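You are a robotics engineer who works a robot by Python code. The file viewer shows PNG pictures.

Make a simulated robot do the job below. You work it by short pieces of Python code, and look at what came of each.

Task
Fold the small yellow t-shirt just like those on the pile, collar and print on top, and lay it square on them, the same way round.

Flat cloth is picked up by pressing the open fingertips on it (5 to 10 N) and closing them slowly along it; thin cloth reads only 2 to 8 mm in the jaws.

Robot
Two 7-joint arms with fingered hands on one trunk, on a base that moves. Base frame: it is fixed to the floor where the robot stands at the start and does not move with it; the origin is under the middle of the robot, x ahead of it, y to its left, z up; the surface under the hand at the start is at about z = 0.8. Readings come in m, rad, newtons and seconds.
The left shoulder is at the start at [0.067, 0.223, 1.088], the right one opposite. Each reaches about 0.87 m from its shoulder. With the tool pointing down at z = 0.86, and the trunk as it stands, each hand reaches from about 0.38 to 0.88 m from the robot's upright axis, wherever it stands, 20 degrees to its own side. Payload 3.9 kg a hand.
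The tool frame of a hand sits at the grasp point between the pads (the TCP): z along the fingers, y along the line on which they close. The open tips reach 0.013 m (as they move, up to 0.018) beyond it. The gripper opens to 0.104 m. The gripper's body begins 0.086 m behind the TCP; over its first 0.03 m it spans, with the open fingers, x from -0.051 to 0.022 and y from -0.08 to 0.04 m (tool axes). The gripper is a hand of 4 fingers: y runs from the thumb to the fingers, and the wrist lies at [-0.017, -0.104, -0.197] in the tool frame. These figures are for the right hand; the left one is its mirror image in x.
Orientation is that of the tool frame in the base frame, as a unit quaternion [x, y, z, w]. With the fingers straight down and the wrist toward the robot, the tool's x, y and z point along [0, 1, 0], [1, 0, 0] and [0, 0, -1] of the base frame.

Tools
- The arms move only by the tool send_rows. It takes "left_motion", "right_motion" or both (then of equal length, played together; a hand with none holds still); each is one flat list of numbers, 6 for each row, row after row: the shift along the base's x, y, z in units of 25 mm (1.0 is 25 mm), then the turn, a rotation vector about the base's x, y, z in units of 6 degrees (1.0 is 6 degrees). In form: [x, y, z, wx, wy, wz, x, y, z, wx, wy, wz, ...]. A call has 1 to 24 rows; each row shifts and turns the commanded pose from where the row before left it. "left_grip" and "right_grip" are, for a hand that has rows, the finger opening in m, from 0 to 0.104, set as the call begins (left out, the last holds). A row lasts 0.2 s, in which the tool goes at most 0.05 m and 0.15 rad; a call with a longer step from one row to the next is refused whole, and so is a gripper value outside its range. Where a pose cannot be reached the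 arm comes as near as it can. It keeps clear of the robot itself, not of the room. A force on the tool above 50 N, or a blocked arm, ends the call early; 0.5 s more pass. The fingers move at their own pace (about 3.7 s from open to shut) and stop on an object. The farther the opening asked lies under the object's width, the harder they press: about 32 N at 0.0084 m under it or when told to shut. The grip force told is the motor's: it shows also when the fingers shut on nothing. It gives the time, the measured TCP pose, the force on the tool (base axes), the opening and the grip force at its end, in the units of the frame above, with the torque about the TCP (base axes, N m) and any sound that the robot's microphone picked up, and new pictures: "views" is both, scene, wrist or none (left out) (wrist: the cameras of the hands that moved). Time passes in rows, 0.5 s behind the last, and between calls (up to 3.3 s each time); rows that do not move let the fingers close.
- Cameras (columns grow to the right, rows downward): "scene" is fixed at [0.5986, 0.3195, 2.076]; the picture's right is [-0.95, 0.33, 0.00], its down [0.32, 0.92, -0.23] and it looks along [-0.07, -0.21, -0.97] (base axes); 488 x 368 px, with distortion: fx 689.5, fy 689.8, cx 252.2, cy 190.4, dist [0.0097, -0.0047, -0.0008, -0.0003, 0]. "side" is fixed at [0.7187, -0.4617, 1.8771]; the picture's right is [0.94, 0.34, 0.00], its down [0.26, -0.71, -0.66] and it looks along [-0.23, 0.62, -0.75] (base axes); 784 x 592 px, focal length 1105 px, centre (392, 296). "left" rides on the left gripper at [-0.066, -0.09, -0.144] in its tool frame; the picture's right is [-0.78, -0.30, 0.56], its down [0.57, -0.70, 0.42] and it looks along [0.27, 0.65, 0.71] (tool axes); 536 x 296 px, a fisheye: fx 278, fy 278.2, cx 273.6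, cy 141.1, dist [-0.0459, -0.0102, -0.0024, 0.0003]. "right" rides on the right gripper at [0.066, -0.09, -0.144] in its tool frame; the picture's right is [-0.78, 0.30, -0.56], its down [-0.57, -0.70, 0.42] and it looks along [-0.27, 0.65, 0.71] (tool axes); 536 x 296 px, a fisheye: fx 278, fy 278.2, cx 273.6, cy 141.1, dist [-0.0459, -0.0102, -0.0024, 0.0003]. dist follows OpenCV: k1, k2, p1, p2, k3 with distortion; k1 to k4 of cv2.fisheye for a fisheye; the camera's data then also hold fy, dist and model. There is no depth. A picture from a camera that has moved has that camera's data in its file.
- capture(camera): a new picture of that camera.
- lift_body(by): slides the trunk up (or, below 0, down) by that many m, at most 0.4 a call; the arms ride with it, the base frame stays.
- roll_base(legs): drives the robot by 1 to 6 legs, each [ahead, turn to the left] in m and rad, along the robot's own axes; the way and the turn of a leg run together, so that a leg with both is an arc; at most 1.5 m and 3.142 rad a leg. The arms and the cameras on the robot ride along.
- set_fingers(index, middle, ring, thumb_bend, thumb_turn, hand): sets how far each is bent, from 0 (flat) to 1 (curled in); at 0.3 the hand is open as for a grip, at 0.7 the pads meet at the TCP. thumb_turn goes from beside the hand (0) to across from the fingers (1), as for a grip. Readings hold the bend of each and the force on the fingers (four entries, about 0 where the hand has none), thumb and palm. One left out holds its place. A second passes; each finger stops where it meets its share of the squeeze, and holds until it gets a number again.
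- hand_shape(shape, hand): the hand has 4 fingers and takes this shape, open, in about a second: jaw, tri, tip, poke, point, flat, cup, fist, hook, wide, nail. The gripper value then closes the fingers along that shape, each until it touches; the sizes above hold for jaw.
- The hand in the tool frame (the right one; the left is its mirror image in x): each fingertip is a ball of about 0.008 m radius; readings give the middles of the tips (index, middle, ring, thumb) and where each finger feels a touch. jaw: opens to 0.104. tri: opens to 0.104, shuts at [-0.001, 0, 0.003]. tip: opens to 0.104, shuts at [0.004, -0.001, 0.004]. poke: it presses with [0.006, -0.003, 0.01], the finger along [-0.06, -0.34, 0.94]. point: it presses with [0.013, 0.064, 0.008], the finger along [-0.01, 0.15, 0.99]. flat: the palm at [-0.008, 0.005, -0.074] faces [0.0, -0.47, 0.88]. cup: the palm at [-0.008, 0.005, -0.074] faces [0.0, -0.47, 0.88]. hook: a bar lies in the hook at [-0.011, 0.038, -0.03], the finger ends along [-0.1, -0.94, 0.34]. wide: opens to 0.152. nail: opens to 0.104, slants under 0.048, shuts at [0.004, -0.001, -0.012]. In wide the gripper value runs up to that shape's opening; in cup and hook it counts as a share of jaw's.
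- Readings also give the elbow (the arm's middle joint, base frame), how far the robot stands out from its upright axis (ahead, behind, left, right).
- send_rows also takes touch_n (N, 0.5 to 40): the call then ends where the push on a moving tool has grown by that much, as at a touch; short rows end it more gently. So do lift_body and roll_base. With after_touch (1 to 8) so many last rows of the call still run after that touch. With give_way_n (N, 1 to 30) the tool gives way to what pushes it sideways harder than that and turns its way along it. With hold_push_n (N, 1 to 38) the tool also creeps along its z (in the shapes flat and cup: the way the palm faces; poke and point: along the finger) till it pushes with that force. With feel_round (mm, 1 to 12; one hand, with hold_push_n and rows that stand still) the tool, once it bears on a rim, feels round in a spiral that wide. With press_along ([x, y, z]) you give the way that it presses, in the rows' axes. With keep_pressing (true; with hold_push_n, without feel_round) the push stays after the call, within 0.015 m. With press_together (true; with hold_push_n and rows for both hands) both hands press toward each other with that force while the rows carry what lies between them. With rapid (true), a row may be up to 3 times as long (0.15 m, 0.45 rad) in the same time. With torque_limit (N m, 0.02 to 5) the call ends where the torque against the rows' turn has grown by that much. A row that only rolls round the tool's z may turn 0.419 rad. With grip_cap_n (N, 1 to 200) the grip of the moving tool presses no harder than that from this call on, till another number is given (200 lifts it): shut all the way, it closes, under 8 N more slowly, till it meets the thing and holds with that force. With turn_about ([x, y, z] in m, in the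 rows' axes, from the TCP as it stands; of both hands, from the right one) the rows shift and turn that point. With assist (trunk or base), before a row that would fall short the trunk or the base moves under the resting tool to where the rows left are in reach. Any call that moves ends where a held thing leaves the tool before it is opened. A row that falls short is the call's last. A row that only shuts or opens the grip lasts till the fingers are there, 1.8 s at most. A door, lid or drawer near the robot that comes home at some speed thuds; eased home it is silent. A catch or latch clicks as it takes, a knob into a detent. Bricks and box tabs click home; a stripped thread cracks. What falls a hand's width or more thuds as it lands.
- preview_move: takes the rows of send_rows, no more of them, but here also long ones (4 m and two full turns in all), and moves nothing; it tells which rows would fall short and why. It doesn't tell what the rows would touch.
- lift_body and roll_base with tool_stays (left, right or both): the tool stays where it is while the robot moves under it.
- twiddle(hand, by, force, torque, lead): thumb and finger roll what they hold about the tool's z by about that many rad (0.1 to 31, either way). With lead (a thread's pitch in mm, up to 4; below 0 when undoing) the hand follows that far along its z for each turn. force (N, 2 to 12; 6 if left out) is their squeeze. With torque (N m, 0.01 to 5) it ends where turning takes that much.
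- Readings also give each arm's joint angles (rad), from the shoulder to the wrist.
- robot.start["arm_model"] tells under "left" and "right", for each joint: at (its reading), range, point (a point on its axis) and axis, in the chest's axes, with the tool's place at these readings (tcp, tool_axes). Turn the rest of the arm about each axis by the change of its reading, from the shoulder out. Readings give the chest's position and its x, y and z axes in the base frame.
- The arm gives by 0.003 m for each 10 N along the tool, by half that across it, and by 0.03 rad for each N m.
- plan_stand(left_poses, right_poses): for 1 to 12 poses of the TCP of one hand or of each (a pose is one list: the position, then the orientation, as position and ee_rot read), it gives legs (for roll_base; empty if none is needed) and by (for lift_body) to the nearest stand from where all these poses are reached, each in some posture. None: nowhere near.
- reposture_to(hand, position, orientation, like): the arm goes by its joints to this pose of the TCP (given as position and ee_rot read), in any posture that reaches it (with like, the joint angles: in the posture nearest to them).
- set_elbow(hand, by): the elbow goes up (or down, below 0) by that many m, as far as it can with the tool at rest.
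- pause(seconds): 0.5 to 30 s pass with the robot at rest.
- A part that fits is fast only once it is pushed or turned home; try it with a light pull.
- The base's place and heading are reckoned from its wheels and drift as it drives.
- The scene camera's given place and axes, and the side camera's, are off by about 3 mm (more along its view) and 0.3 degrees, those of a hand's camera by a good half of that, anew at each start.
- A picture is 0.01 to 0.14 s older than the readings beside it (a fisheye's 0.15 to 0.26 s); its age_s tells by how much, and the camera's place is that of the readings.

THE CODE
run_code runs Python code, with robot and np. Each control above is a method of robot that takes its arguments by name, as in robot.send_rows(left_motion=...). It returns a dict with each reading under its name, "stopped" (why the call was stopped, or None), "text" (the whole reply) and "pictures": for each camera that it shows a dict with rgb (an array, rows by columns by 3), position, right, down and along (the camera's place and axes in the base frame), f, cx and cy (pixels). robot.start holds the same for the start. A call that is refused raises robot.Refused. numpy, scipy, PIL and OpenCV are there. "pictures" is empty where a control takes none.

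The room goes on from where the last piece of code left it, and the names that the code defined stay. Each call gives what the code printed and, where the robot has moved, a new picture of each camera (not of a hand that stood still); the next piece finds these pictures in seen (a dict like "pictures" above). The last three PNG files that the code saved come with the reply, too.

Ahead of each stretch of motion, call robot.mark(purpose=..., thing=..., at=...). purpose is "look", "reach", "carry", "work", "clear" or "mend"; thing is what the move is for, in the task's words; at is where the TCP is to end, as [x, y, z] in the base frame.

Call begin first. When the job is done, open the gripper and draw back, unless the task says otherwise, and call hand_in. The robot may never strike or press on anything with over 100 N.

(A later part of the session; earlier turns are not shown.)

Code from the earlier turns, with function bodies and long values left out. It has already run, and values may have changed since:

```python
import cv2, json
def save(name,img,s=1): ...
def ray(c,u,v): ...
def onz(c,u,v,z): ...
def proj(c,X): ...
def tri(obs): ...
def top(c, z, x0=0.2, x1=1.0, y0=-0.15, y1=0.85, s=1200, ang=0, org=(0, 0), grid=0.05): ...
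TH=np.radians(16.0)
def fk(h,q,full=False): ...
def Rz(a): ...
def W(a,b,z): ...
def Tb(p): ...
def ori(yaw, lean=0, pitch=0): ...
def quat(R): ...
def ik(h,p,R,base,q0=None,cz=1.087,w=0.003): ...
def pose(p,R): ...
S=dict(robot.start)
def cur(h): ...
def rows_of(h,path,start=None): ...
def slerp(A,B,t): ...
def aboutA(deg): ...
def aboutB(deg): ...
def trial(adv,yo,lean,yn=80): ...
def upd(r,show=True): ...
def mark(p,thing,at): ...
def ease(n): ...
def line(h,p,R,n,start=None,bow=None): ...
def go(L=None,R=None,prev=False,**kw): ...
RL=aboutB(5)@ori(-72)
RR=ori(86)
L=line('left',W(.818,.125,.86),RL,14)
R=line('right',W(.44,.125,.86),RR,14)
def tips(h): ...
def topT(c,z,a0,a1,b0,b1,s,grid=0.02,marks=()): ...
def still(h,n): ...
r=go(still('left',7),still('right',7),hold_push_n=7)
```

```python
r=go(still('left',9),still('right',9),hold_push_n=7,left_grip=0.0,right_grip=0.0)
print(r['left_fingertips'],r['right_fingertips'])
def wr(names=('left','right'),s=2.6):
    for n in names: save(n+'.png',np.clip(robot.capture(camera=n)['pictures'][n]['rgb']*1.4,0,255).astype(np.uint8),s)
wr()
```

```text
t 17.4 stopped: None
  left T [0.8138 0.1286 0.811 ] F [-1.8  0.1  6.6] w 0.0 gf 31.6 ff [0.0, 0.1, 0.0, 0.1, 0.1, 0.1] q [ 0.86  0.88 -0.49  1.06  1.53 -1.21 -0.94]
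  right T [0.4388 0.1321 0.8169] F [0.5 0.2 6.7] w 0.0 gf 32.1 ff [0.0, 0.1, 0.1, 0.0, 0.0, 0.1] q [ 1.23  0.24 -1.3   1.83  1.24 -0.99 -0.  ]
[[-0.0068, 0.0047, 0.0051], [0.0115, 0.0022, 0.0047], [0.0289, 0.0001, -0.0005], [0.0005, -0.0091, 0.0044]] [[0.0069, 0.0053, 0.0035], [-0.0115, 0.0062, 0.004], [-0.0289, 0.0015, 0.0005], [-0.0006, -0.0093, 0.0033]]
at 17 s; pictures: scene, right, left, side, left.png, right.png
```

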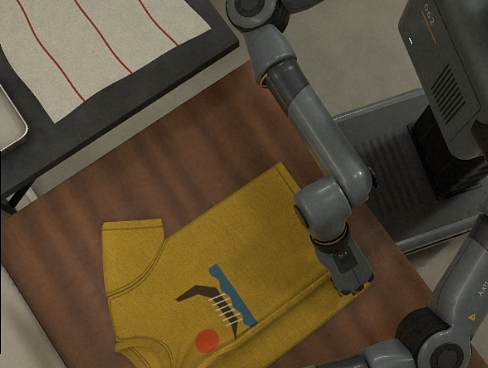

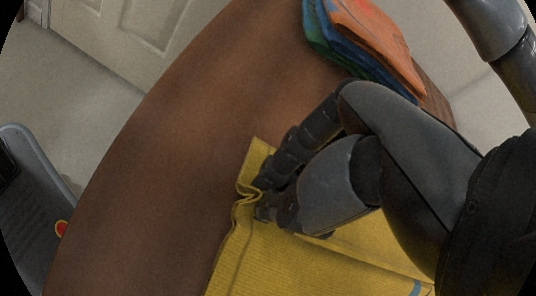

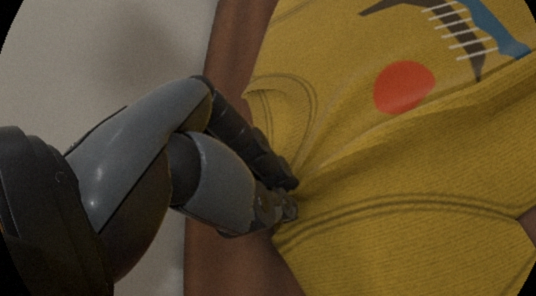

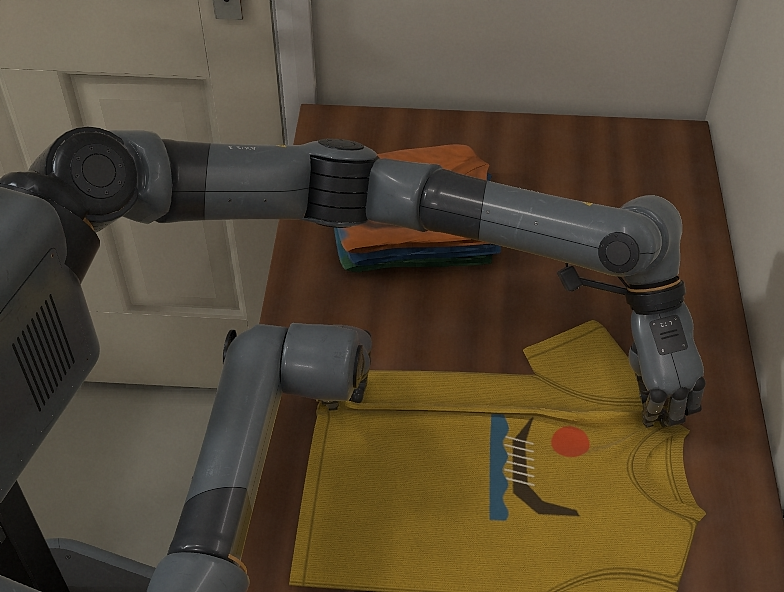

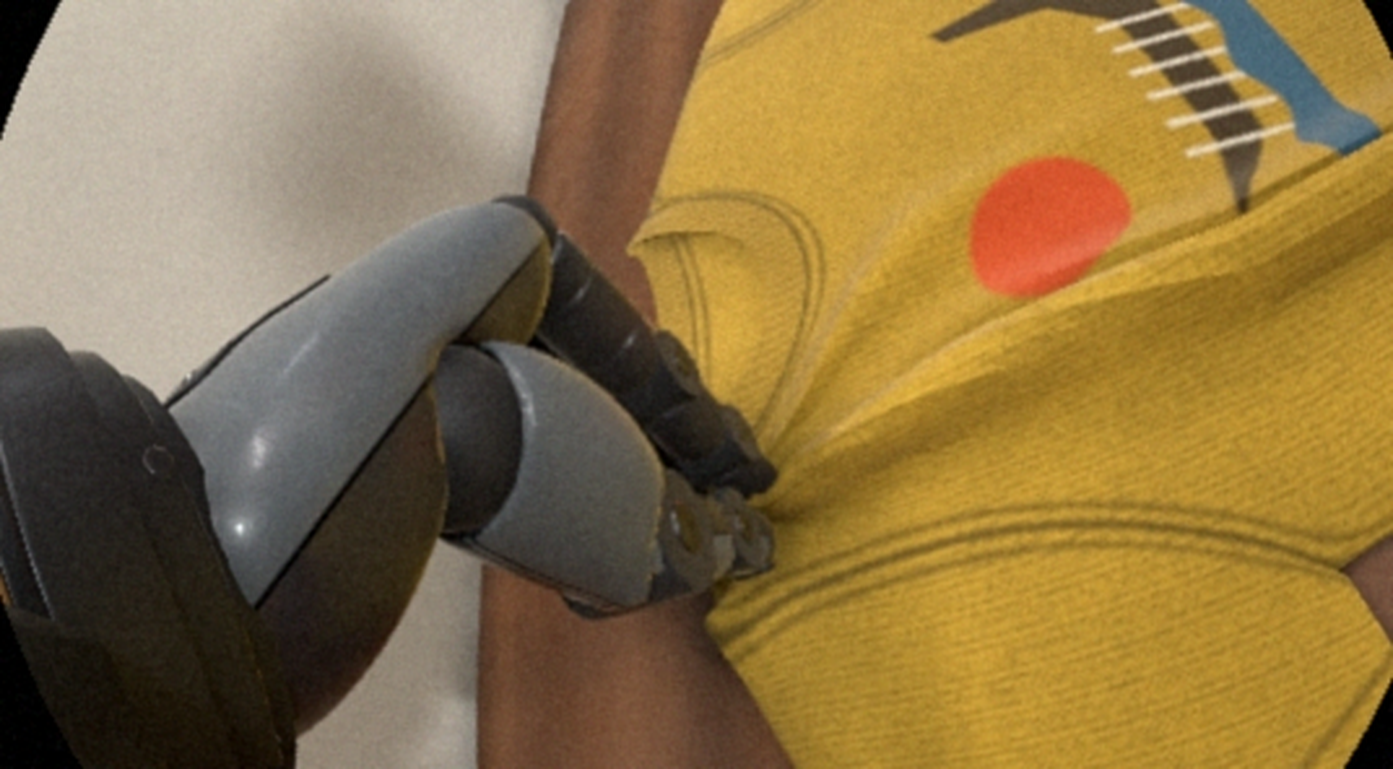

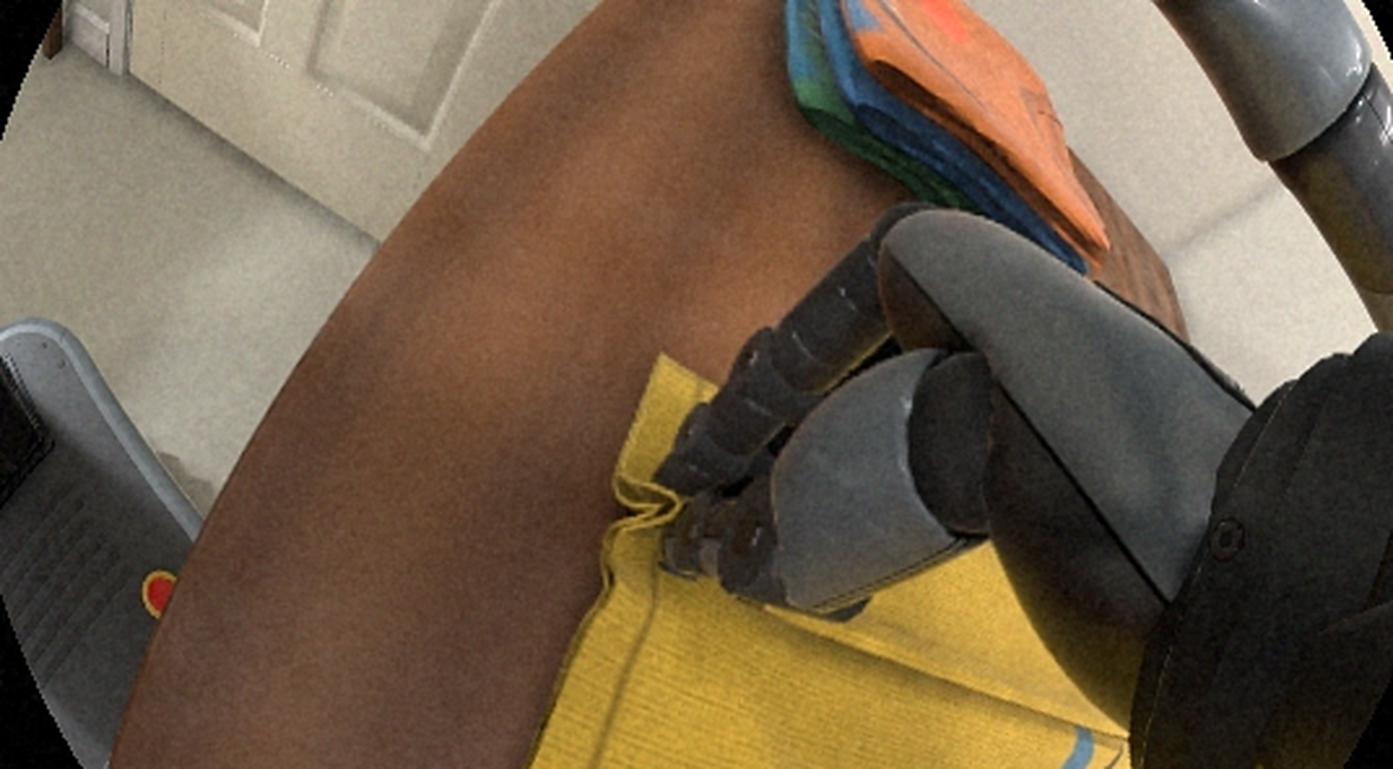

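```python
def curve(h,pts,Rs,n,start=None):
    # smooth path through table-frame points, eased in time
    from scipy.interpolate import PchipInterpolator as PI
    p0,Q0=start if start is not None else cur(h)
    X=np.array([Tb(p0)]+[np.array(p) for p in pts]);Q=[Q0]+list(Rs);k=np.arange(len(X))/(len(X)-1)
    f=PI(k,X);out=[]
    for s in ease(n):
        i=min(int(s*(len(X)-1)),len(X)-2);out.append((W(*f(s)),slerp(Q[i],Q[i+1],s*(len(X)-1)-i)))
    return out
L=curve('left',[(.806,.098,.885),(.788,.04,.948),(.768,-.030,.995)],[RL]*3,16)
R=curve('right',[(.432,.118,.855),(.423,.09,.885),(.412,.055,.912)],[RR]*3,16)
print([round(np.linalg.norm(l[0]-r_[0]),4) for l,r_ in zip(L,R)])
mark('work','yellow t-shirt, fold its left side under',W(.81,.15,.815))
r=go(L,R)
wr()
```

```text
[np.float64(0.3751), np.float64(0.3753), np.float64(0.3755), np.float64(0.3756), np.float64(0.3756), np.float64(0.3757), np.float64(0.3756), np.float64(0.3748), np.float64(0.374), np.float64(0.3738), np.float64(0.3739), np.float64(0.3742), np.float64(0.3746), np.float64(0.3749), np.float64(0.3752), np.float64(0.3753)]
t 21.0 stopped: None
  left T [ 0.7693 -0.0301  0.9895] F [-0.6 -0.  -0.5] w 0.0 gf 32.0 ff [0.1, 0.1, 0.1, 0.0, 0.1, 0.1] q [ 1.13  0.84 -0.56  1.37  1.43 -1.37 -0.4 ]
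  right T [0.4128 0.0549 0.9082] F [ 0.4 -0.  -0.2] w 0.0 gf 31.7 ff [0.0, 0.0, 0.0, 0.1, 0.1, 0.0] q [ 1.25  0.52 -1.1   2.15  1.41 -1.14  0.04]
at 22 s; pictures: scene, right, left, side, left.png, right.png
```

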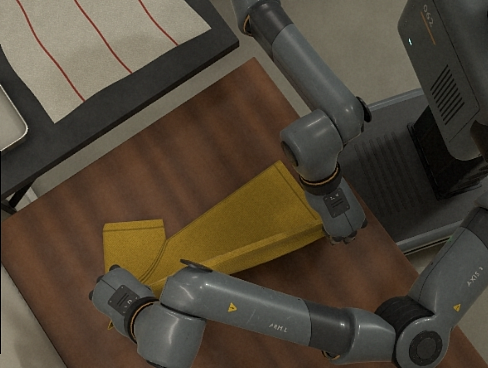

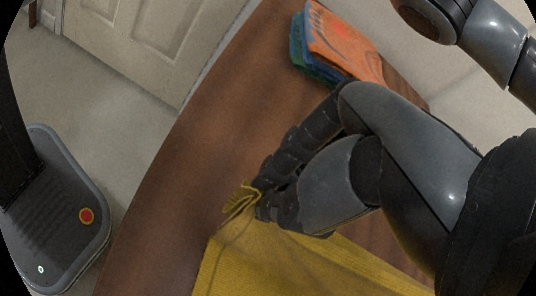

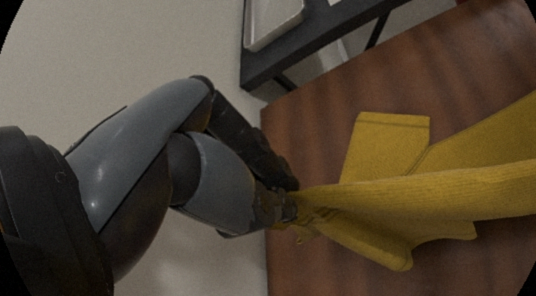

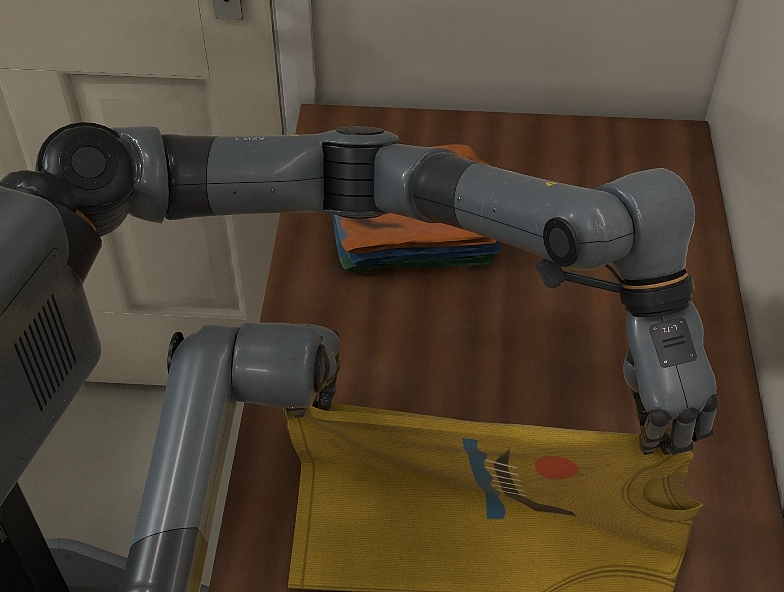

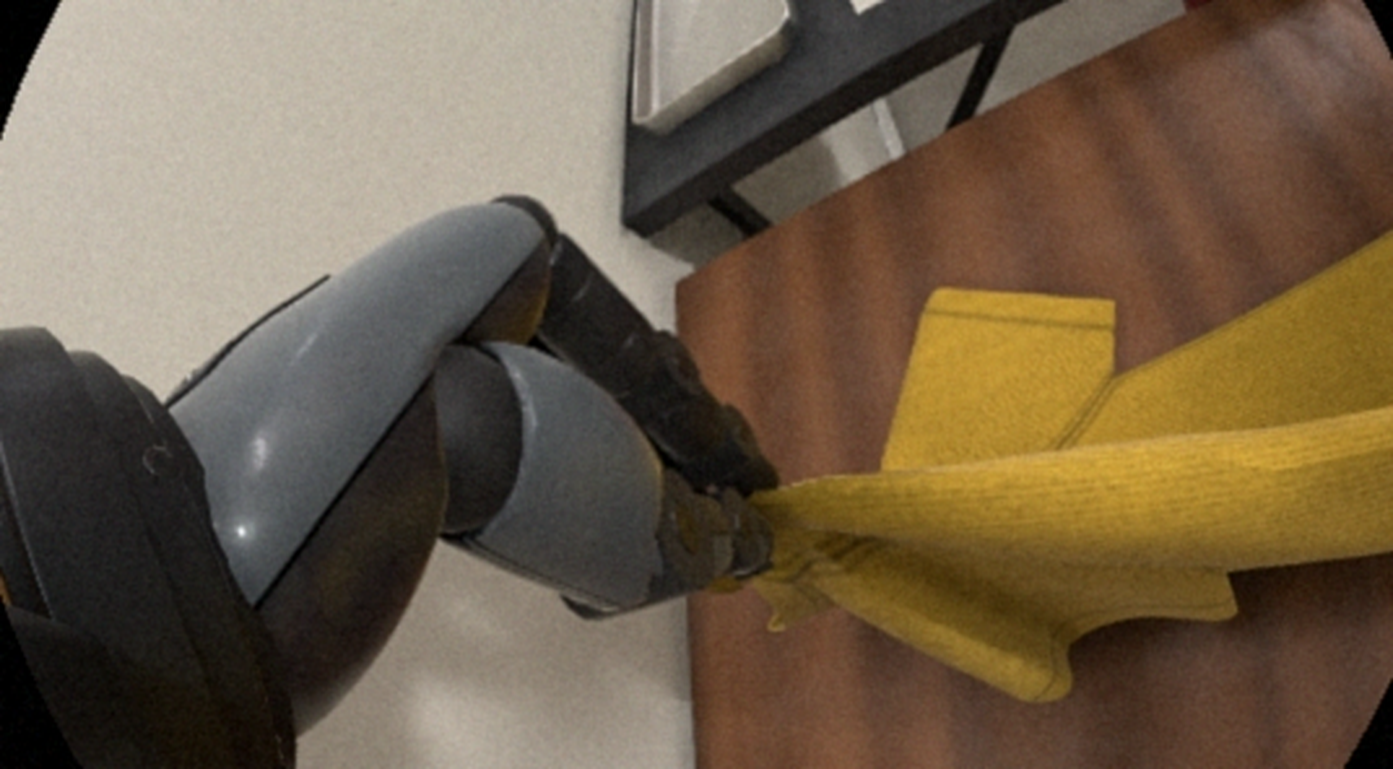

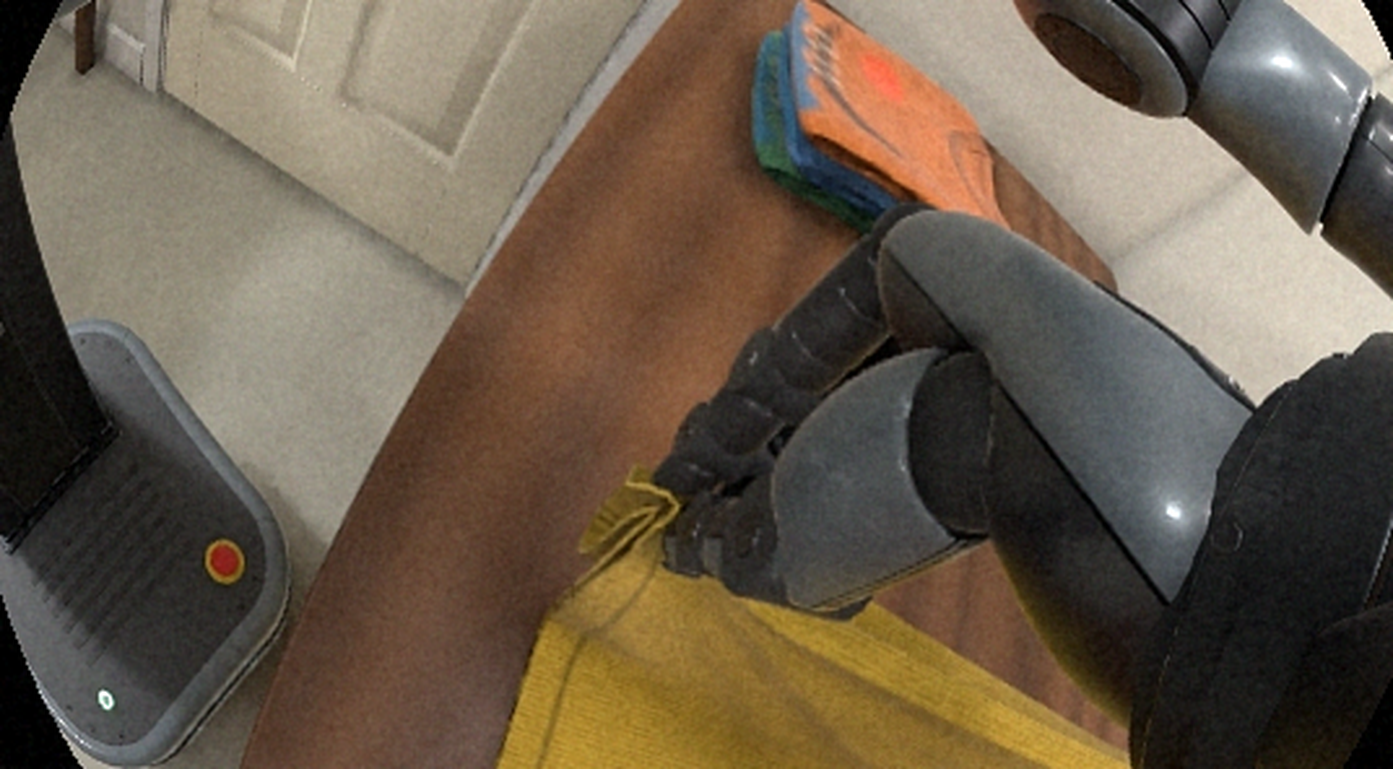

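```python
c=seen['left']
for u,v in [(475,237),(472,220),(410,265),(413,247),(400,270),(440,238),(298,242),(530,213)]:
    print((u,v),[Tb(onz(c,u,v,z)).round(3) for z in (0.803,0.82,0.85,0.88)])
print(Tb(c['position']))
def crop(c,x0,y0,x1,y1,s,g=1.4): 
    im=np.clip(c['rgb'][y0:y1,x0:x1]*g,0,255).astype(np.uint8);return cv2.resize(im,None,fx=s,fy=s,interpolation=cv2.INTER_CUBIC)
save('t1.png',crop(seen['left'],240,130,536,296,5))
save('t2.png',crop(seen['scene'],70,140,390,368,4.5))
save('t3.png',crop(seen['side'],260,360,740,592,3))
```

```text
(475, 237) [array([0.647, 0.017, 0.803]), array([0.648, 0.018, 0.82 ]), array([0.65, 0.02, 0.85]), array([0.652, 0.021, 0.88 ])]
(472, 220) [array([ 0.647, -0.003,  0.803]), array([ 0.648, -0.001,  0.82 ]), array([0.65 , 0.002, 0.85 ]), array([0.652, 0.006, 0.88 ])]
(410, 265) [array([0.729, 0.023, 0.803]), array([0.726, 0.024, 0.82 ]), array([0.72 , 0.025, 0.85 ]), array([0.714, 0.026, 0.88 ])]
(413, 247) [array([0.723, 0.003, 0.803]), array([0.72 , 0.005, 0.82 ]), array([0.715, 0.008, 0.85 ]), array([0.709, 0.011, 0.88 ])]
(400, 270) [array([0.742, 0.026, 0.803]), array([0.738, 0.027, 0.82 ]), array([0.731, 0.028, 0.85 ]), array([0.724, 0.029, 0.88 ])]
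(440, 238) [array([0.689, 0.003, 0.803]), array([0.688, 0.005, 0.82 ]), array([0.686, 0.008, 0.85 ]), array([0.684, 0.011, 0.88 ])]
(298, 242) [array([ 0.878, -0.04 ,  0.803]), array([ 0.867, -0.036,  0.82 ]), array([ 0.847, -0.029,  0.85 ]), array([ 0.828, -0.022,  0.88 ])]
(530, 213) [array([0.57 , 0.02 , 0.803]), array([0.575, 0.021, 0.82 ]), array([0.584, 0.023, 0.85 ]), array([0.593, 0.024, 0.88 ])]
[0.66672846 0.03664427 1.1251    ]
at 22 s; pictures: t1.png, t2.png, t3.png
```

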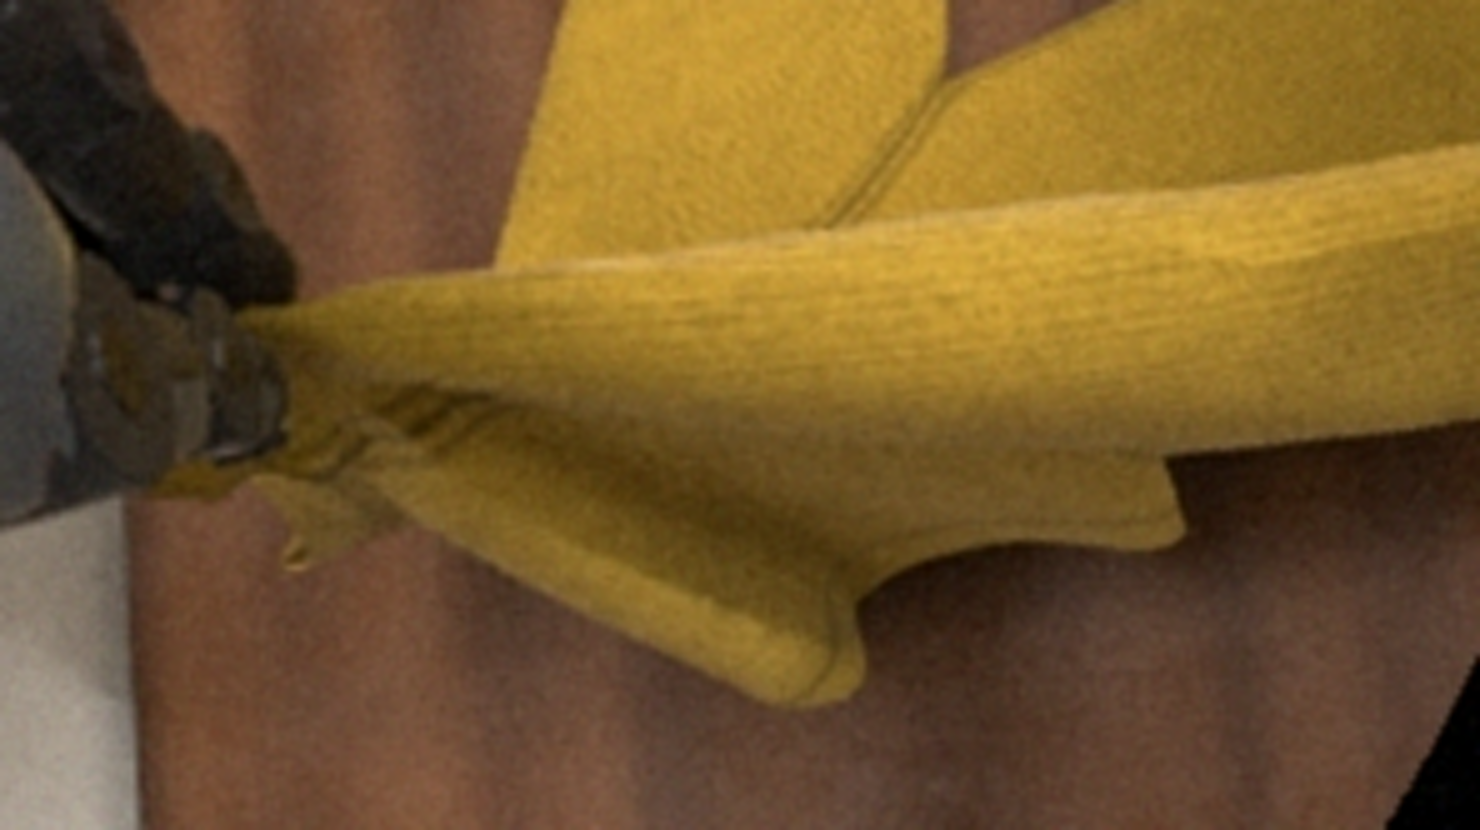

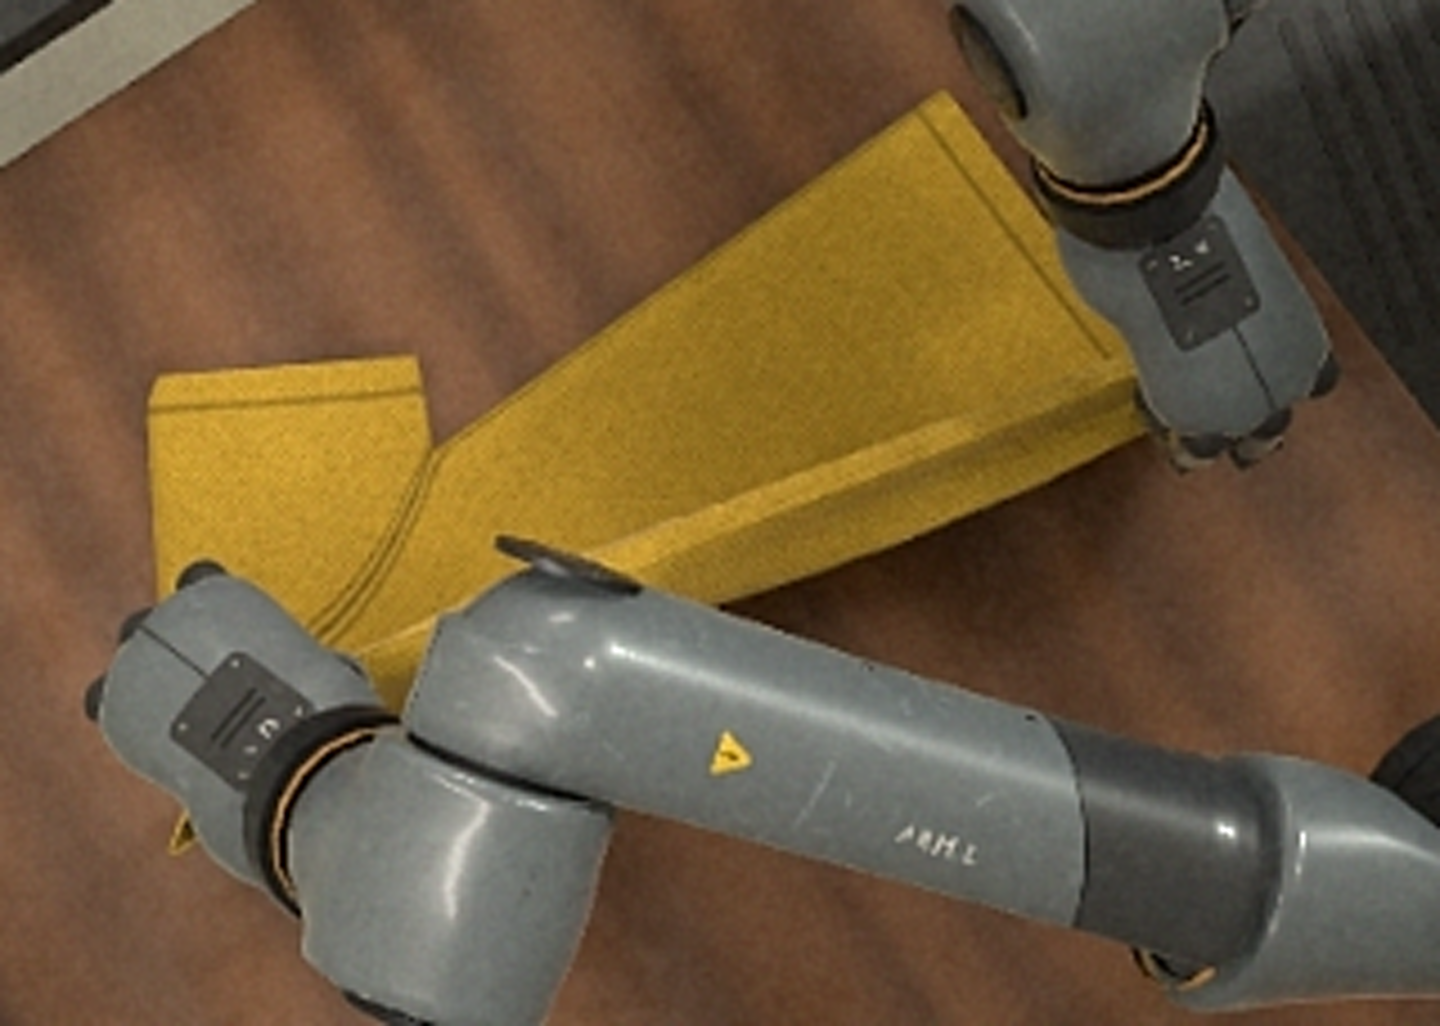

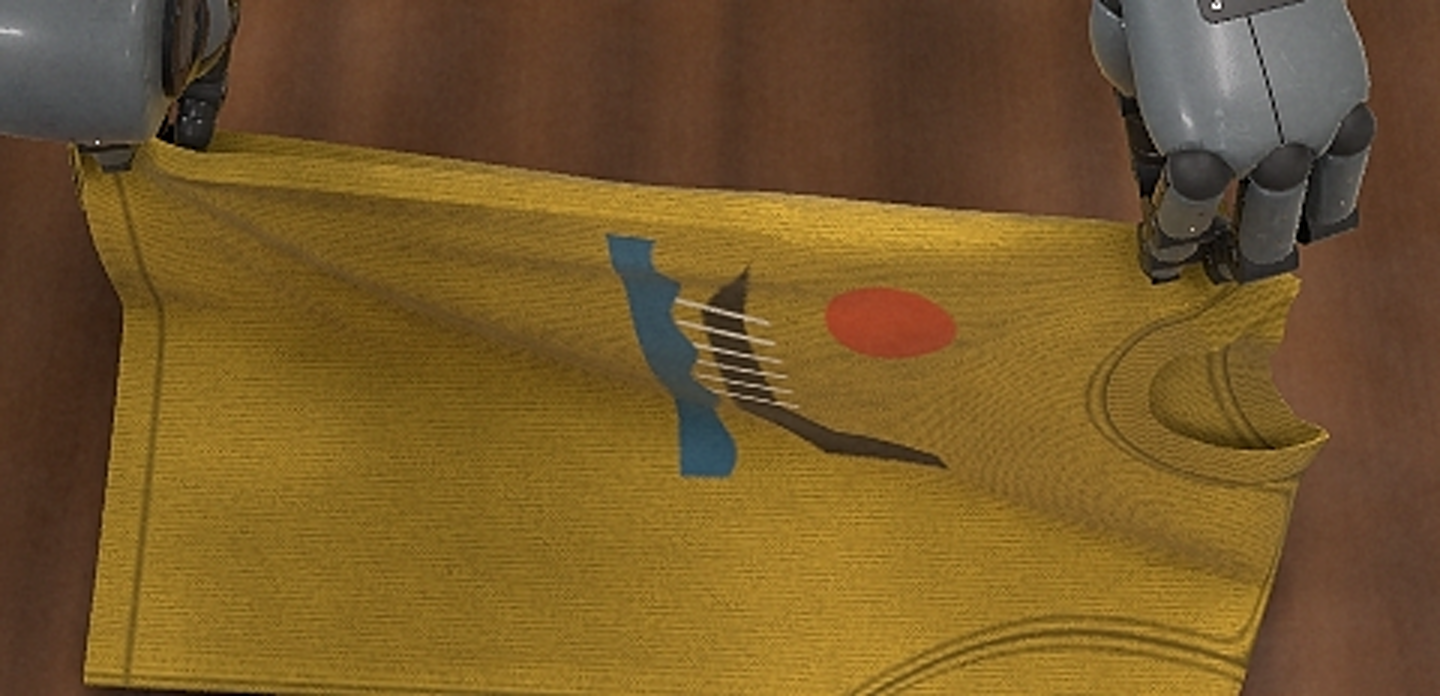

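```python
def OL(yaw,lean,tilt): return aboutB(lean)@Rz(np.radians(yaw+90))@aboutA(tilt)@ori(-90)
def OR(yaw,lean,tilt): return aboutB(lean)@Rz(np.radians(yaw-90))@aboutA(tilt)@ori(90)
Lp=[(.772,-.012,.965),(.780,.025,.932),(.790,.08,.882),(.798,.125,.846),(.803,.158,.820)]
Lr=[OL(-88,13,-22),OL(-88,12,-30),OL(-82,9,-30),OL(-77,7,-30),OL(-74,5,-30)]
Rp=[(.412,.058,.892),(.412,.072,.874),(.416,.10,.855),(.421,.132,.839),(.426,.160,.826)]
Rr=[OR(82,5,-22),OR(82,5,-30),OR(84,3,-30),OR(85,1,-30),OR(86,0,-30)]
print([round(np.linalg.norm(np.array(a)-b),4) for a,b in zip(Lp,Rp)])
go(curve('left',Lp,Lr,20),curve('right',Rp,Rr,20),prev=True)
r=go(curve('left',Lp[:2],Lr[:2],10),curve('right',Rp[:2],Rr[:2],10))
wr()
```

```text
[np.float64(0.3739), np.float64(0.3755), np.float64(0.3755), np.float64(0.3771), np.float64(0.3771)]
every row is in reach
left fingertips at the last pose, as now bent (base frame): [[0.726, 0.364, 0.818], [0.74, 0.376, 0.818], [0.752, 0.389, 0.822], [0.726, 0.379, 0.812]]
right fingertips at the last pose, as now bent (base frame): [[0.358, 0.272, 0.82], [0.375, 0.277, 0.819], [0.394, 0.277, 0.824], [0.369, 0.263, 0.827]]
t 24.0 stopped: None
  left T [0.7794 0.0251 0.9325] F [-0.7  0.3  0.1] w 0.0 gf 32.6 ff [0.0, 0.1, 0.0, 0.0, 0.0, 0.0] q [ 0.79  0.81 -0.18  1.23  1.85 -1.3  -1.21]
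  right T [0.4121 0.0721 0.8731] F [ 0.8 -0.8 -0.5] w 0.0 gf 31.7 ff [0.0, 0.0, 0.0, 0.1, 0.1, 0.0] q [ 1.54  0.21 -1.29  1.88  1.39 -1.46  0.26]
at 24 s; pictures: scene, right, left, side, left.png, right.png
```

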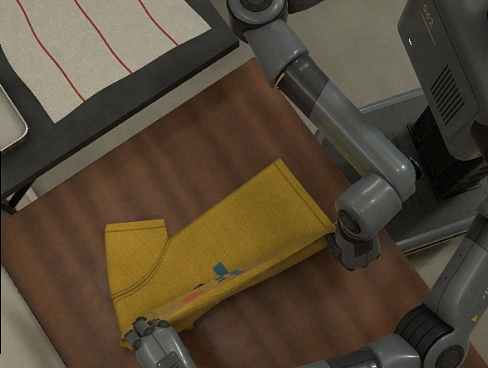

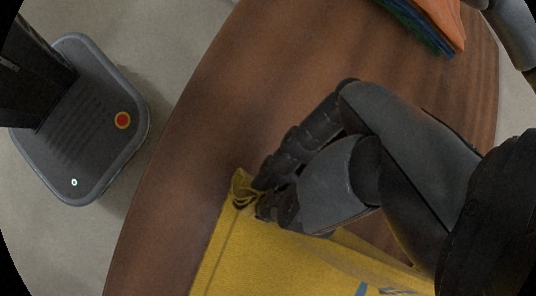

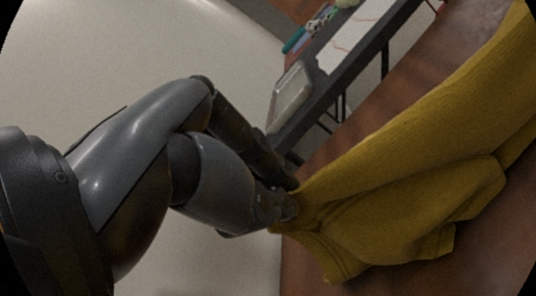

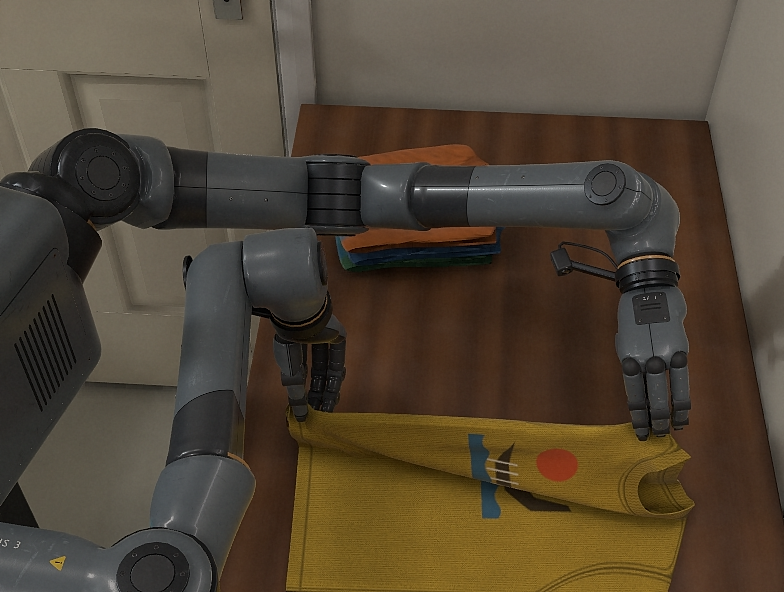

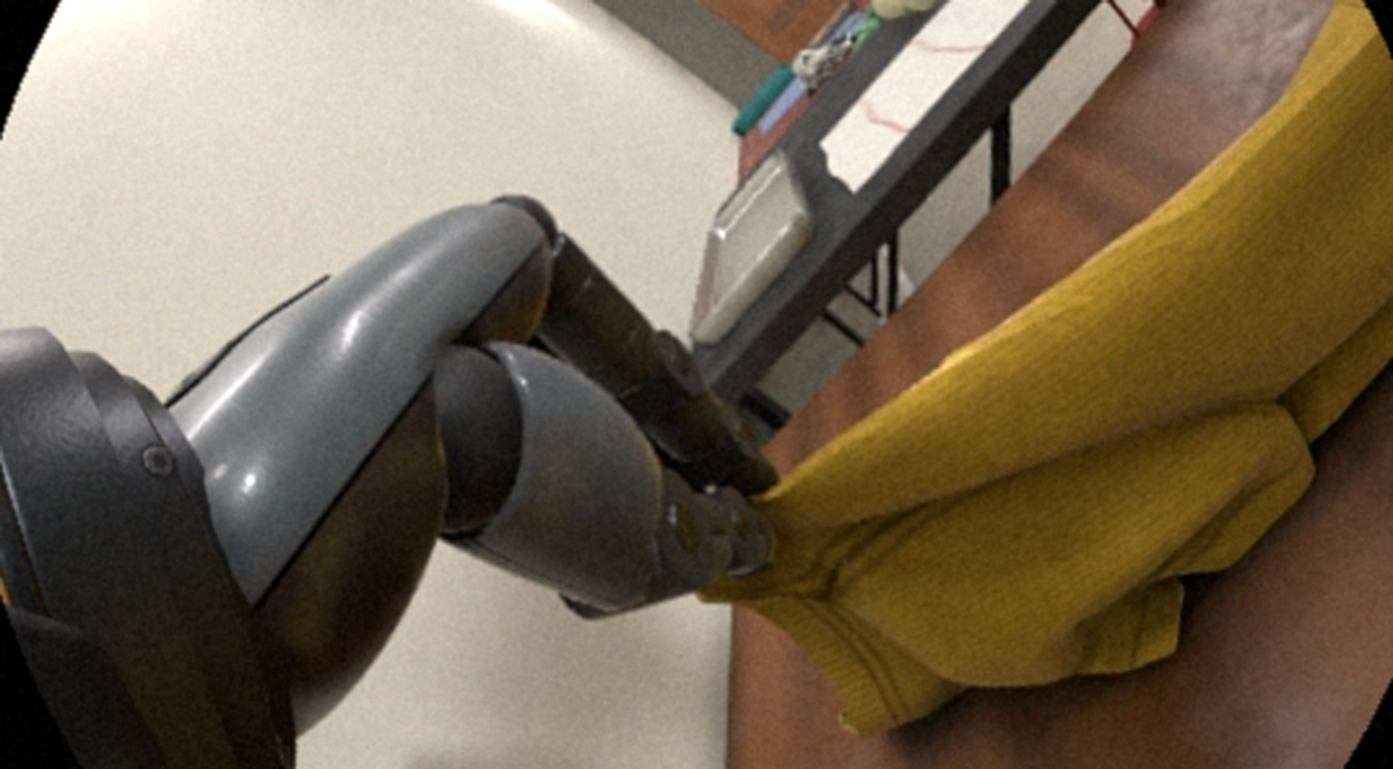

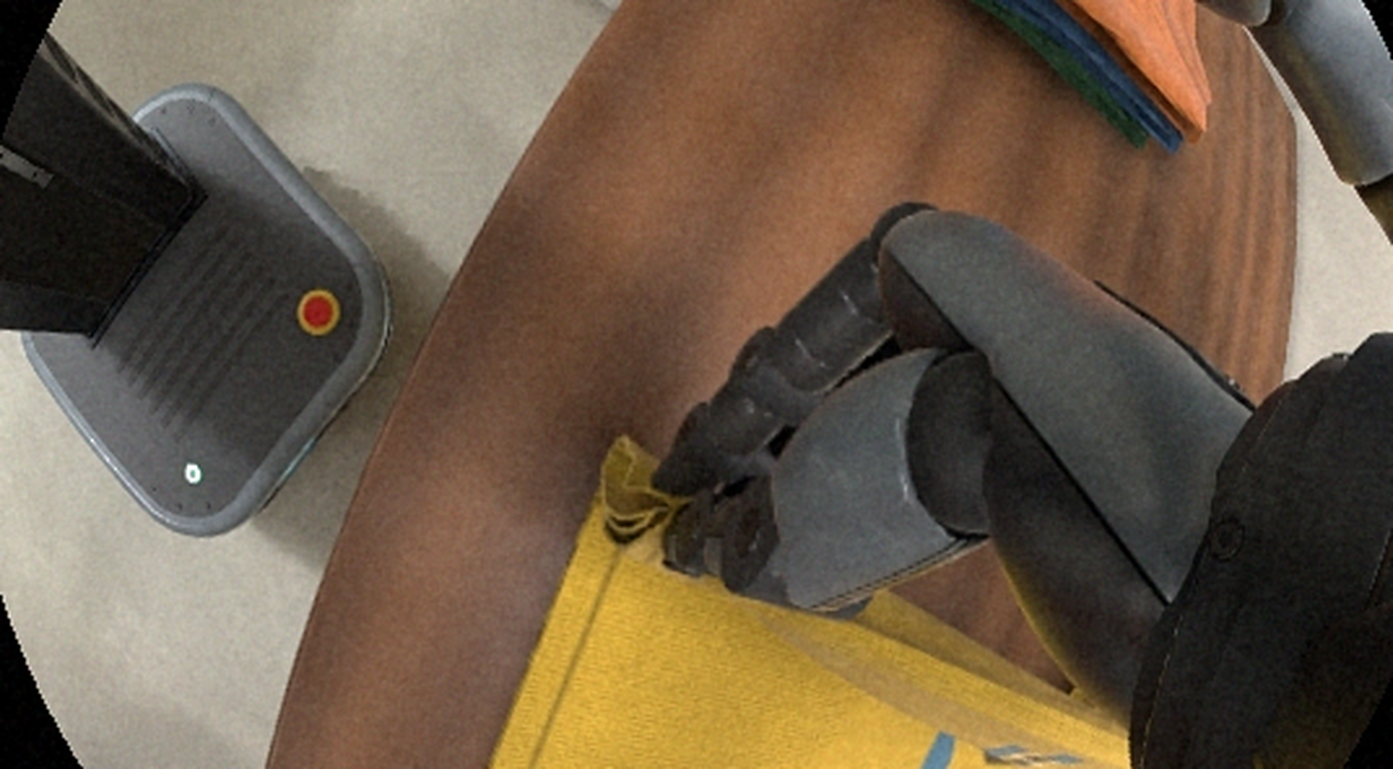

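```python
r=go(curve('left',[(.785,.055,.915),(.791,.092,.888)],[OL(-85,10,-30),OL(-82,9,-30)],8),curve('right',[(.414,.095,.868),(.418,.120,.859)],[OR(83,4,-30),OR(84,3,-30)],8))
wr()
```

```text
t 26.4 stopped: None
  left T [0.7917 0.0917 0.8876] F [-0.5  0.3  0.1] w 0.0 gf 31.5 ff [0.0, 0.0, 0.0, 0.0, 0.1, 0.0] q [ 0.71  0.84 -0.1   1.13  1.87 -1.31 -1.28]
  right T [0.418  0.1198 0.8597] F [ 0.6 -1.  -0.7] w 0.0 gf 31.8 ff [0.0, 0.0, 0.1, 0.0, 0.0, 0.0] q [ 1.57  0.03 -1.3   1.66  1.42 -1.44  0.18]
at 27 s; pictures: scene, right, left, side, left.png, right.png
```

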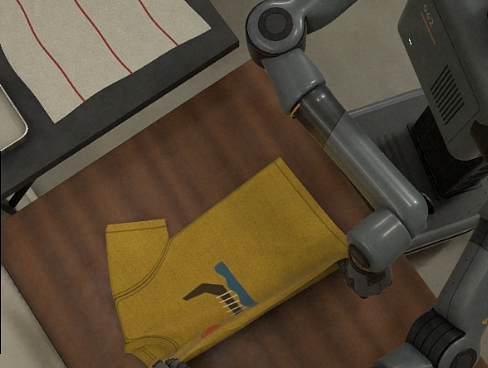

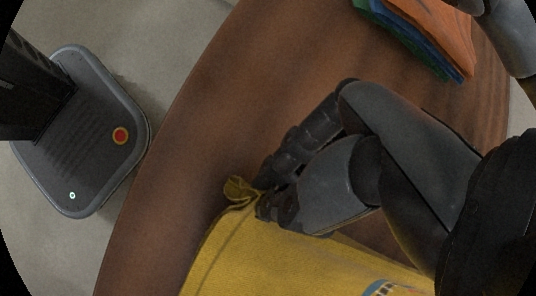

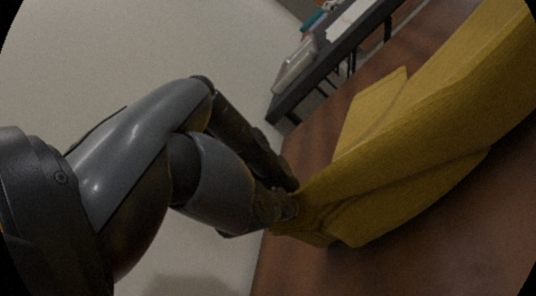

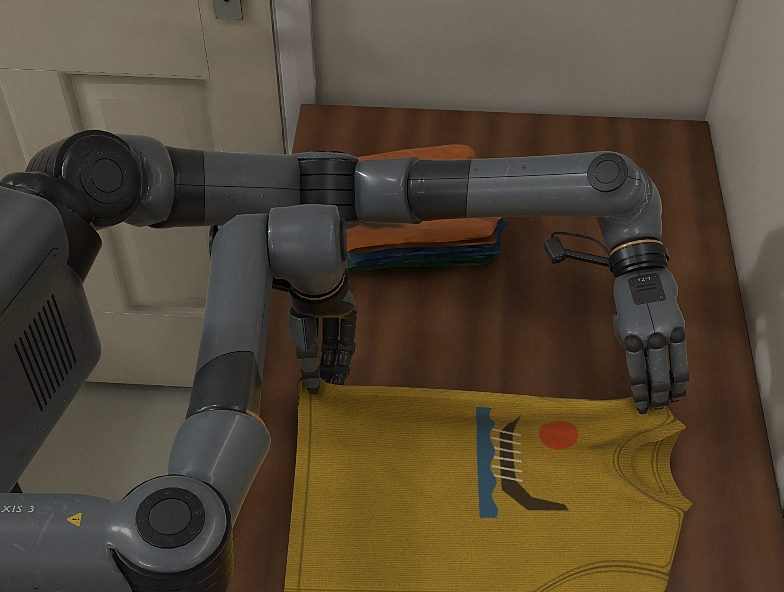

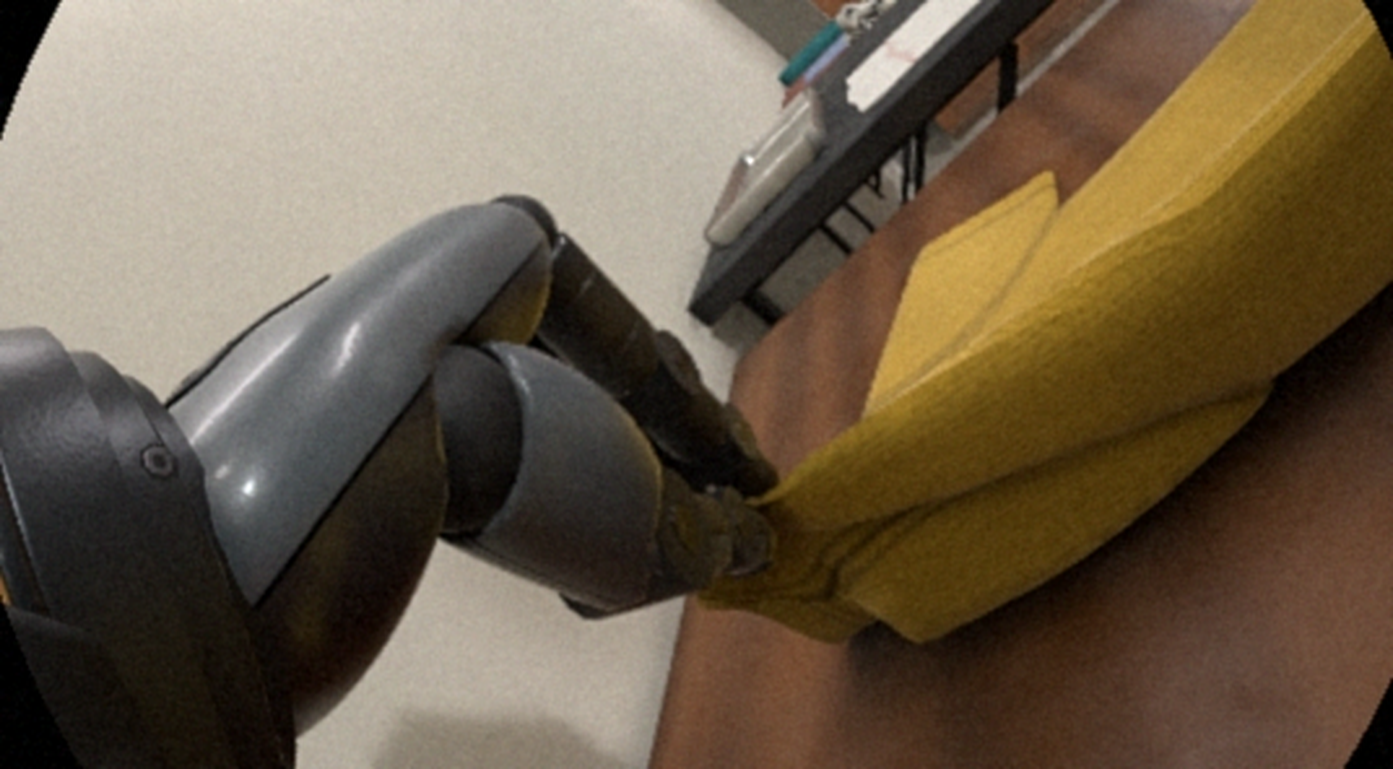

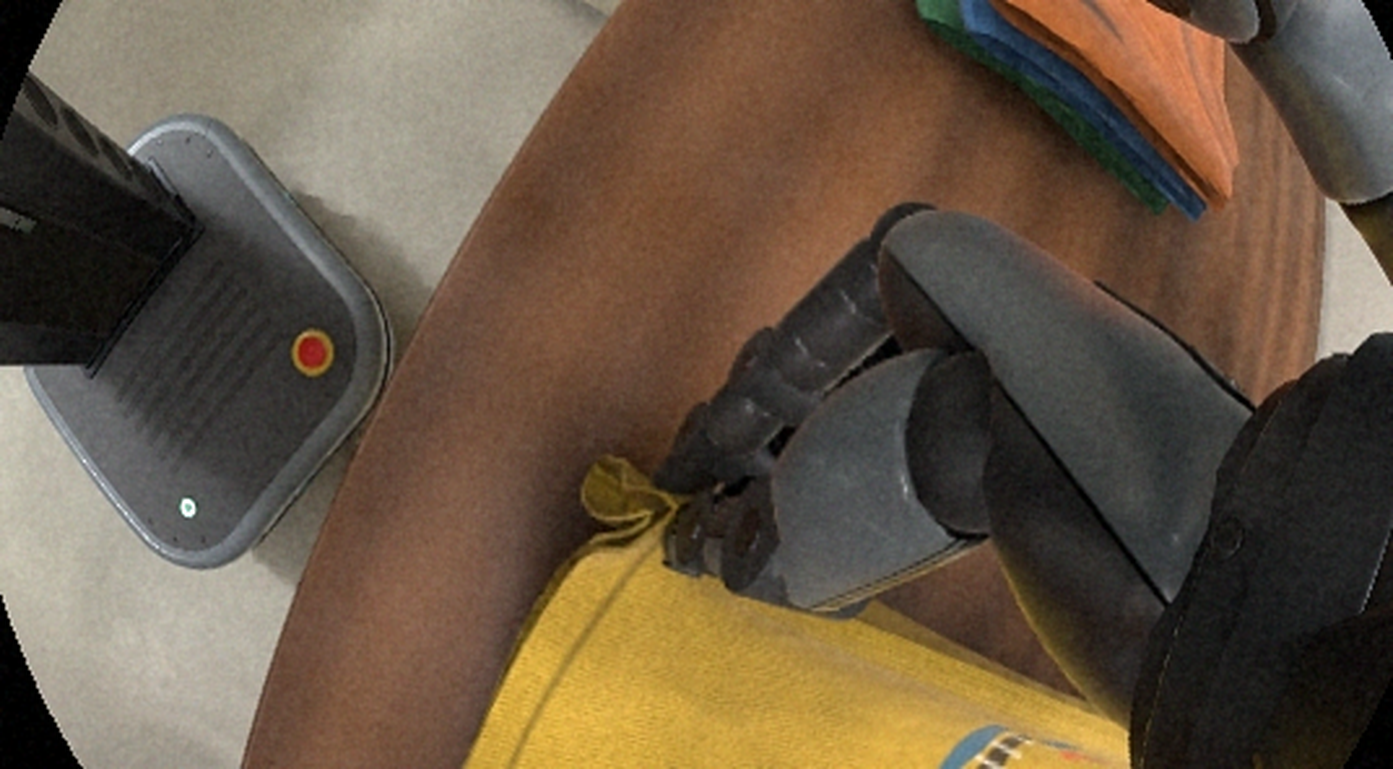

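```python
r=go(curve('left',[(.797,.132,.854)],[OL(-78,7,-30)],6),curve('right',[(.421,.146,.843)],[OR(85,1,-30)],6))
wr()
```

```text
t 28.3 stopped: None
  left T [0.7971 0.133  0.8539] F [-0.9  0.1  0. ] w 0.0 gf 32.3 ff [0.0, 0.1, 0.0, 0.1, 0.0, 0.1] q [ 0.68  0.87 -0.1   1.04  1.91 -1.3  -1.33]
  right T [0.4215 0.1454 0.8437] F [ 0.5 -0.7 -1. ] w 0.0 gf 31.9 ff [0.1, 0.0, 0.0, 0.1, 0.0, 0.1] q [ 1.68 -0.05 -1.36  1.52  1.54 -1.34  0.12]
at 29 s; pictures: scene, right, left, side, left.png, right.png
```

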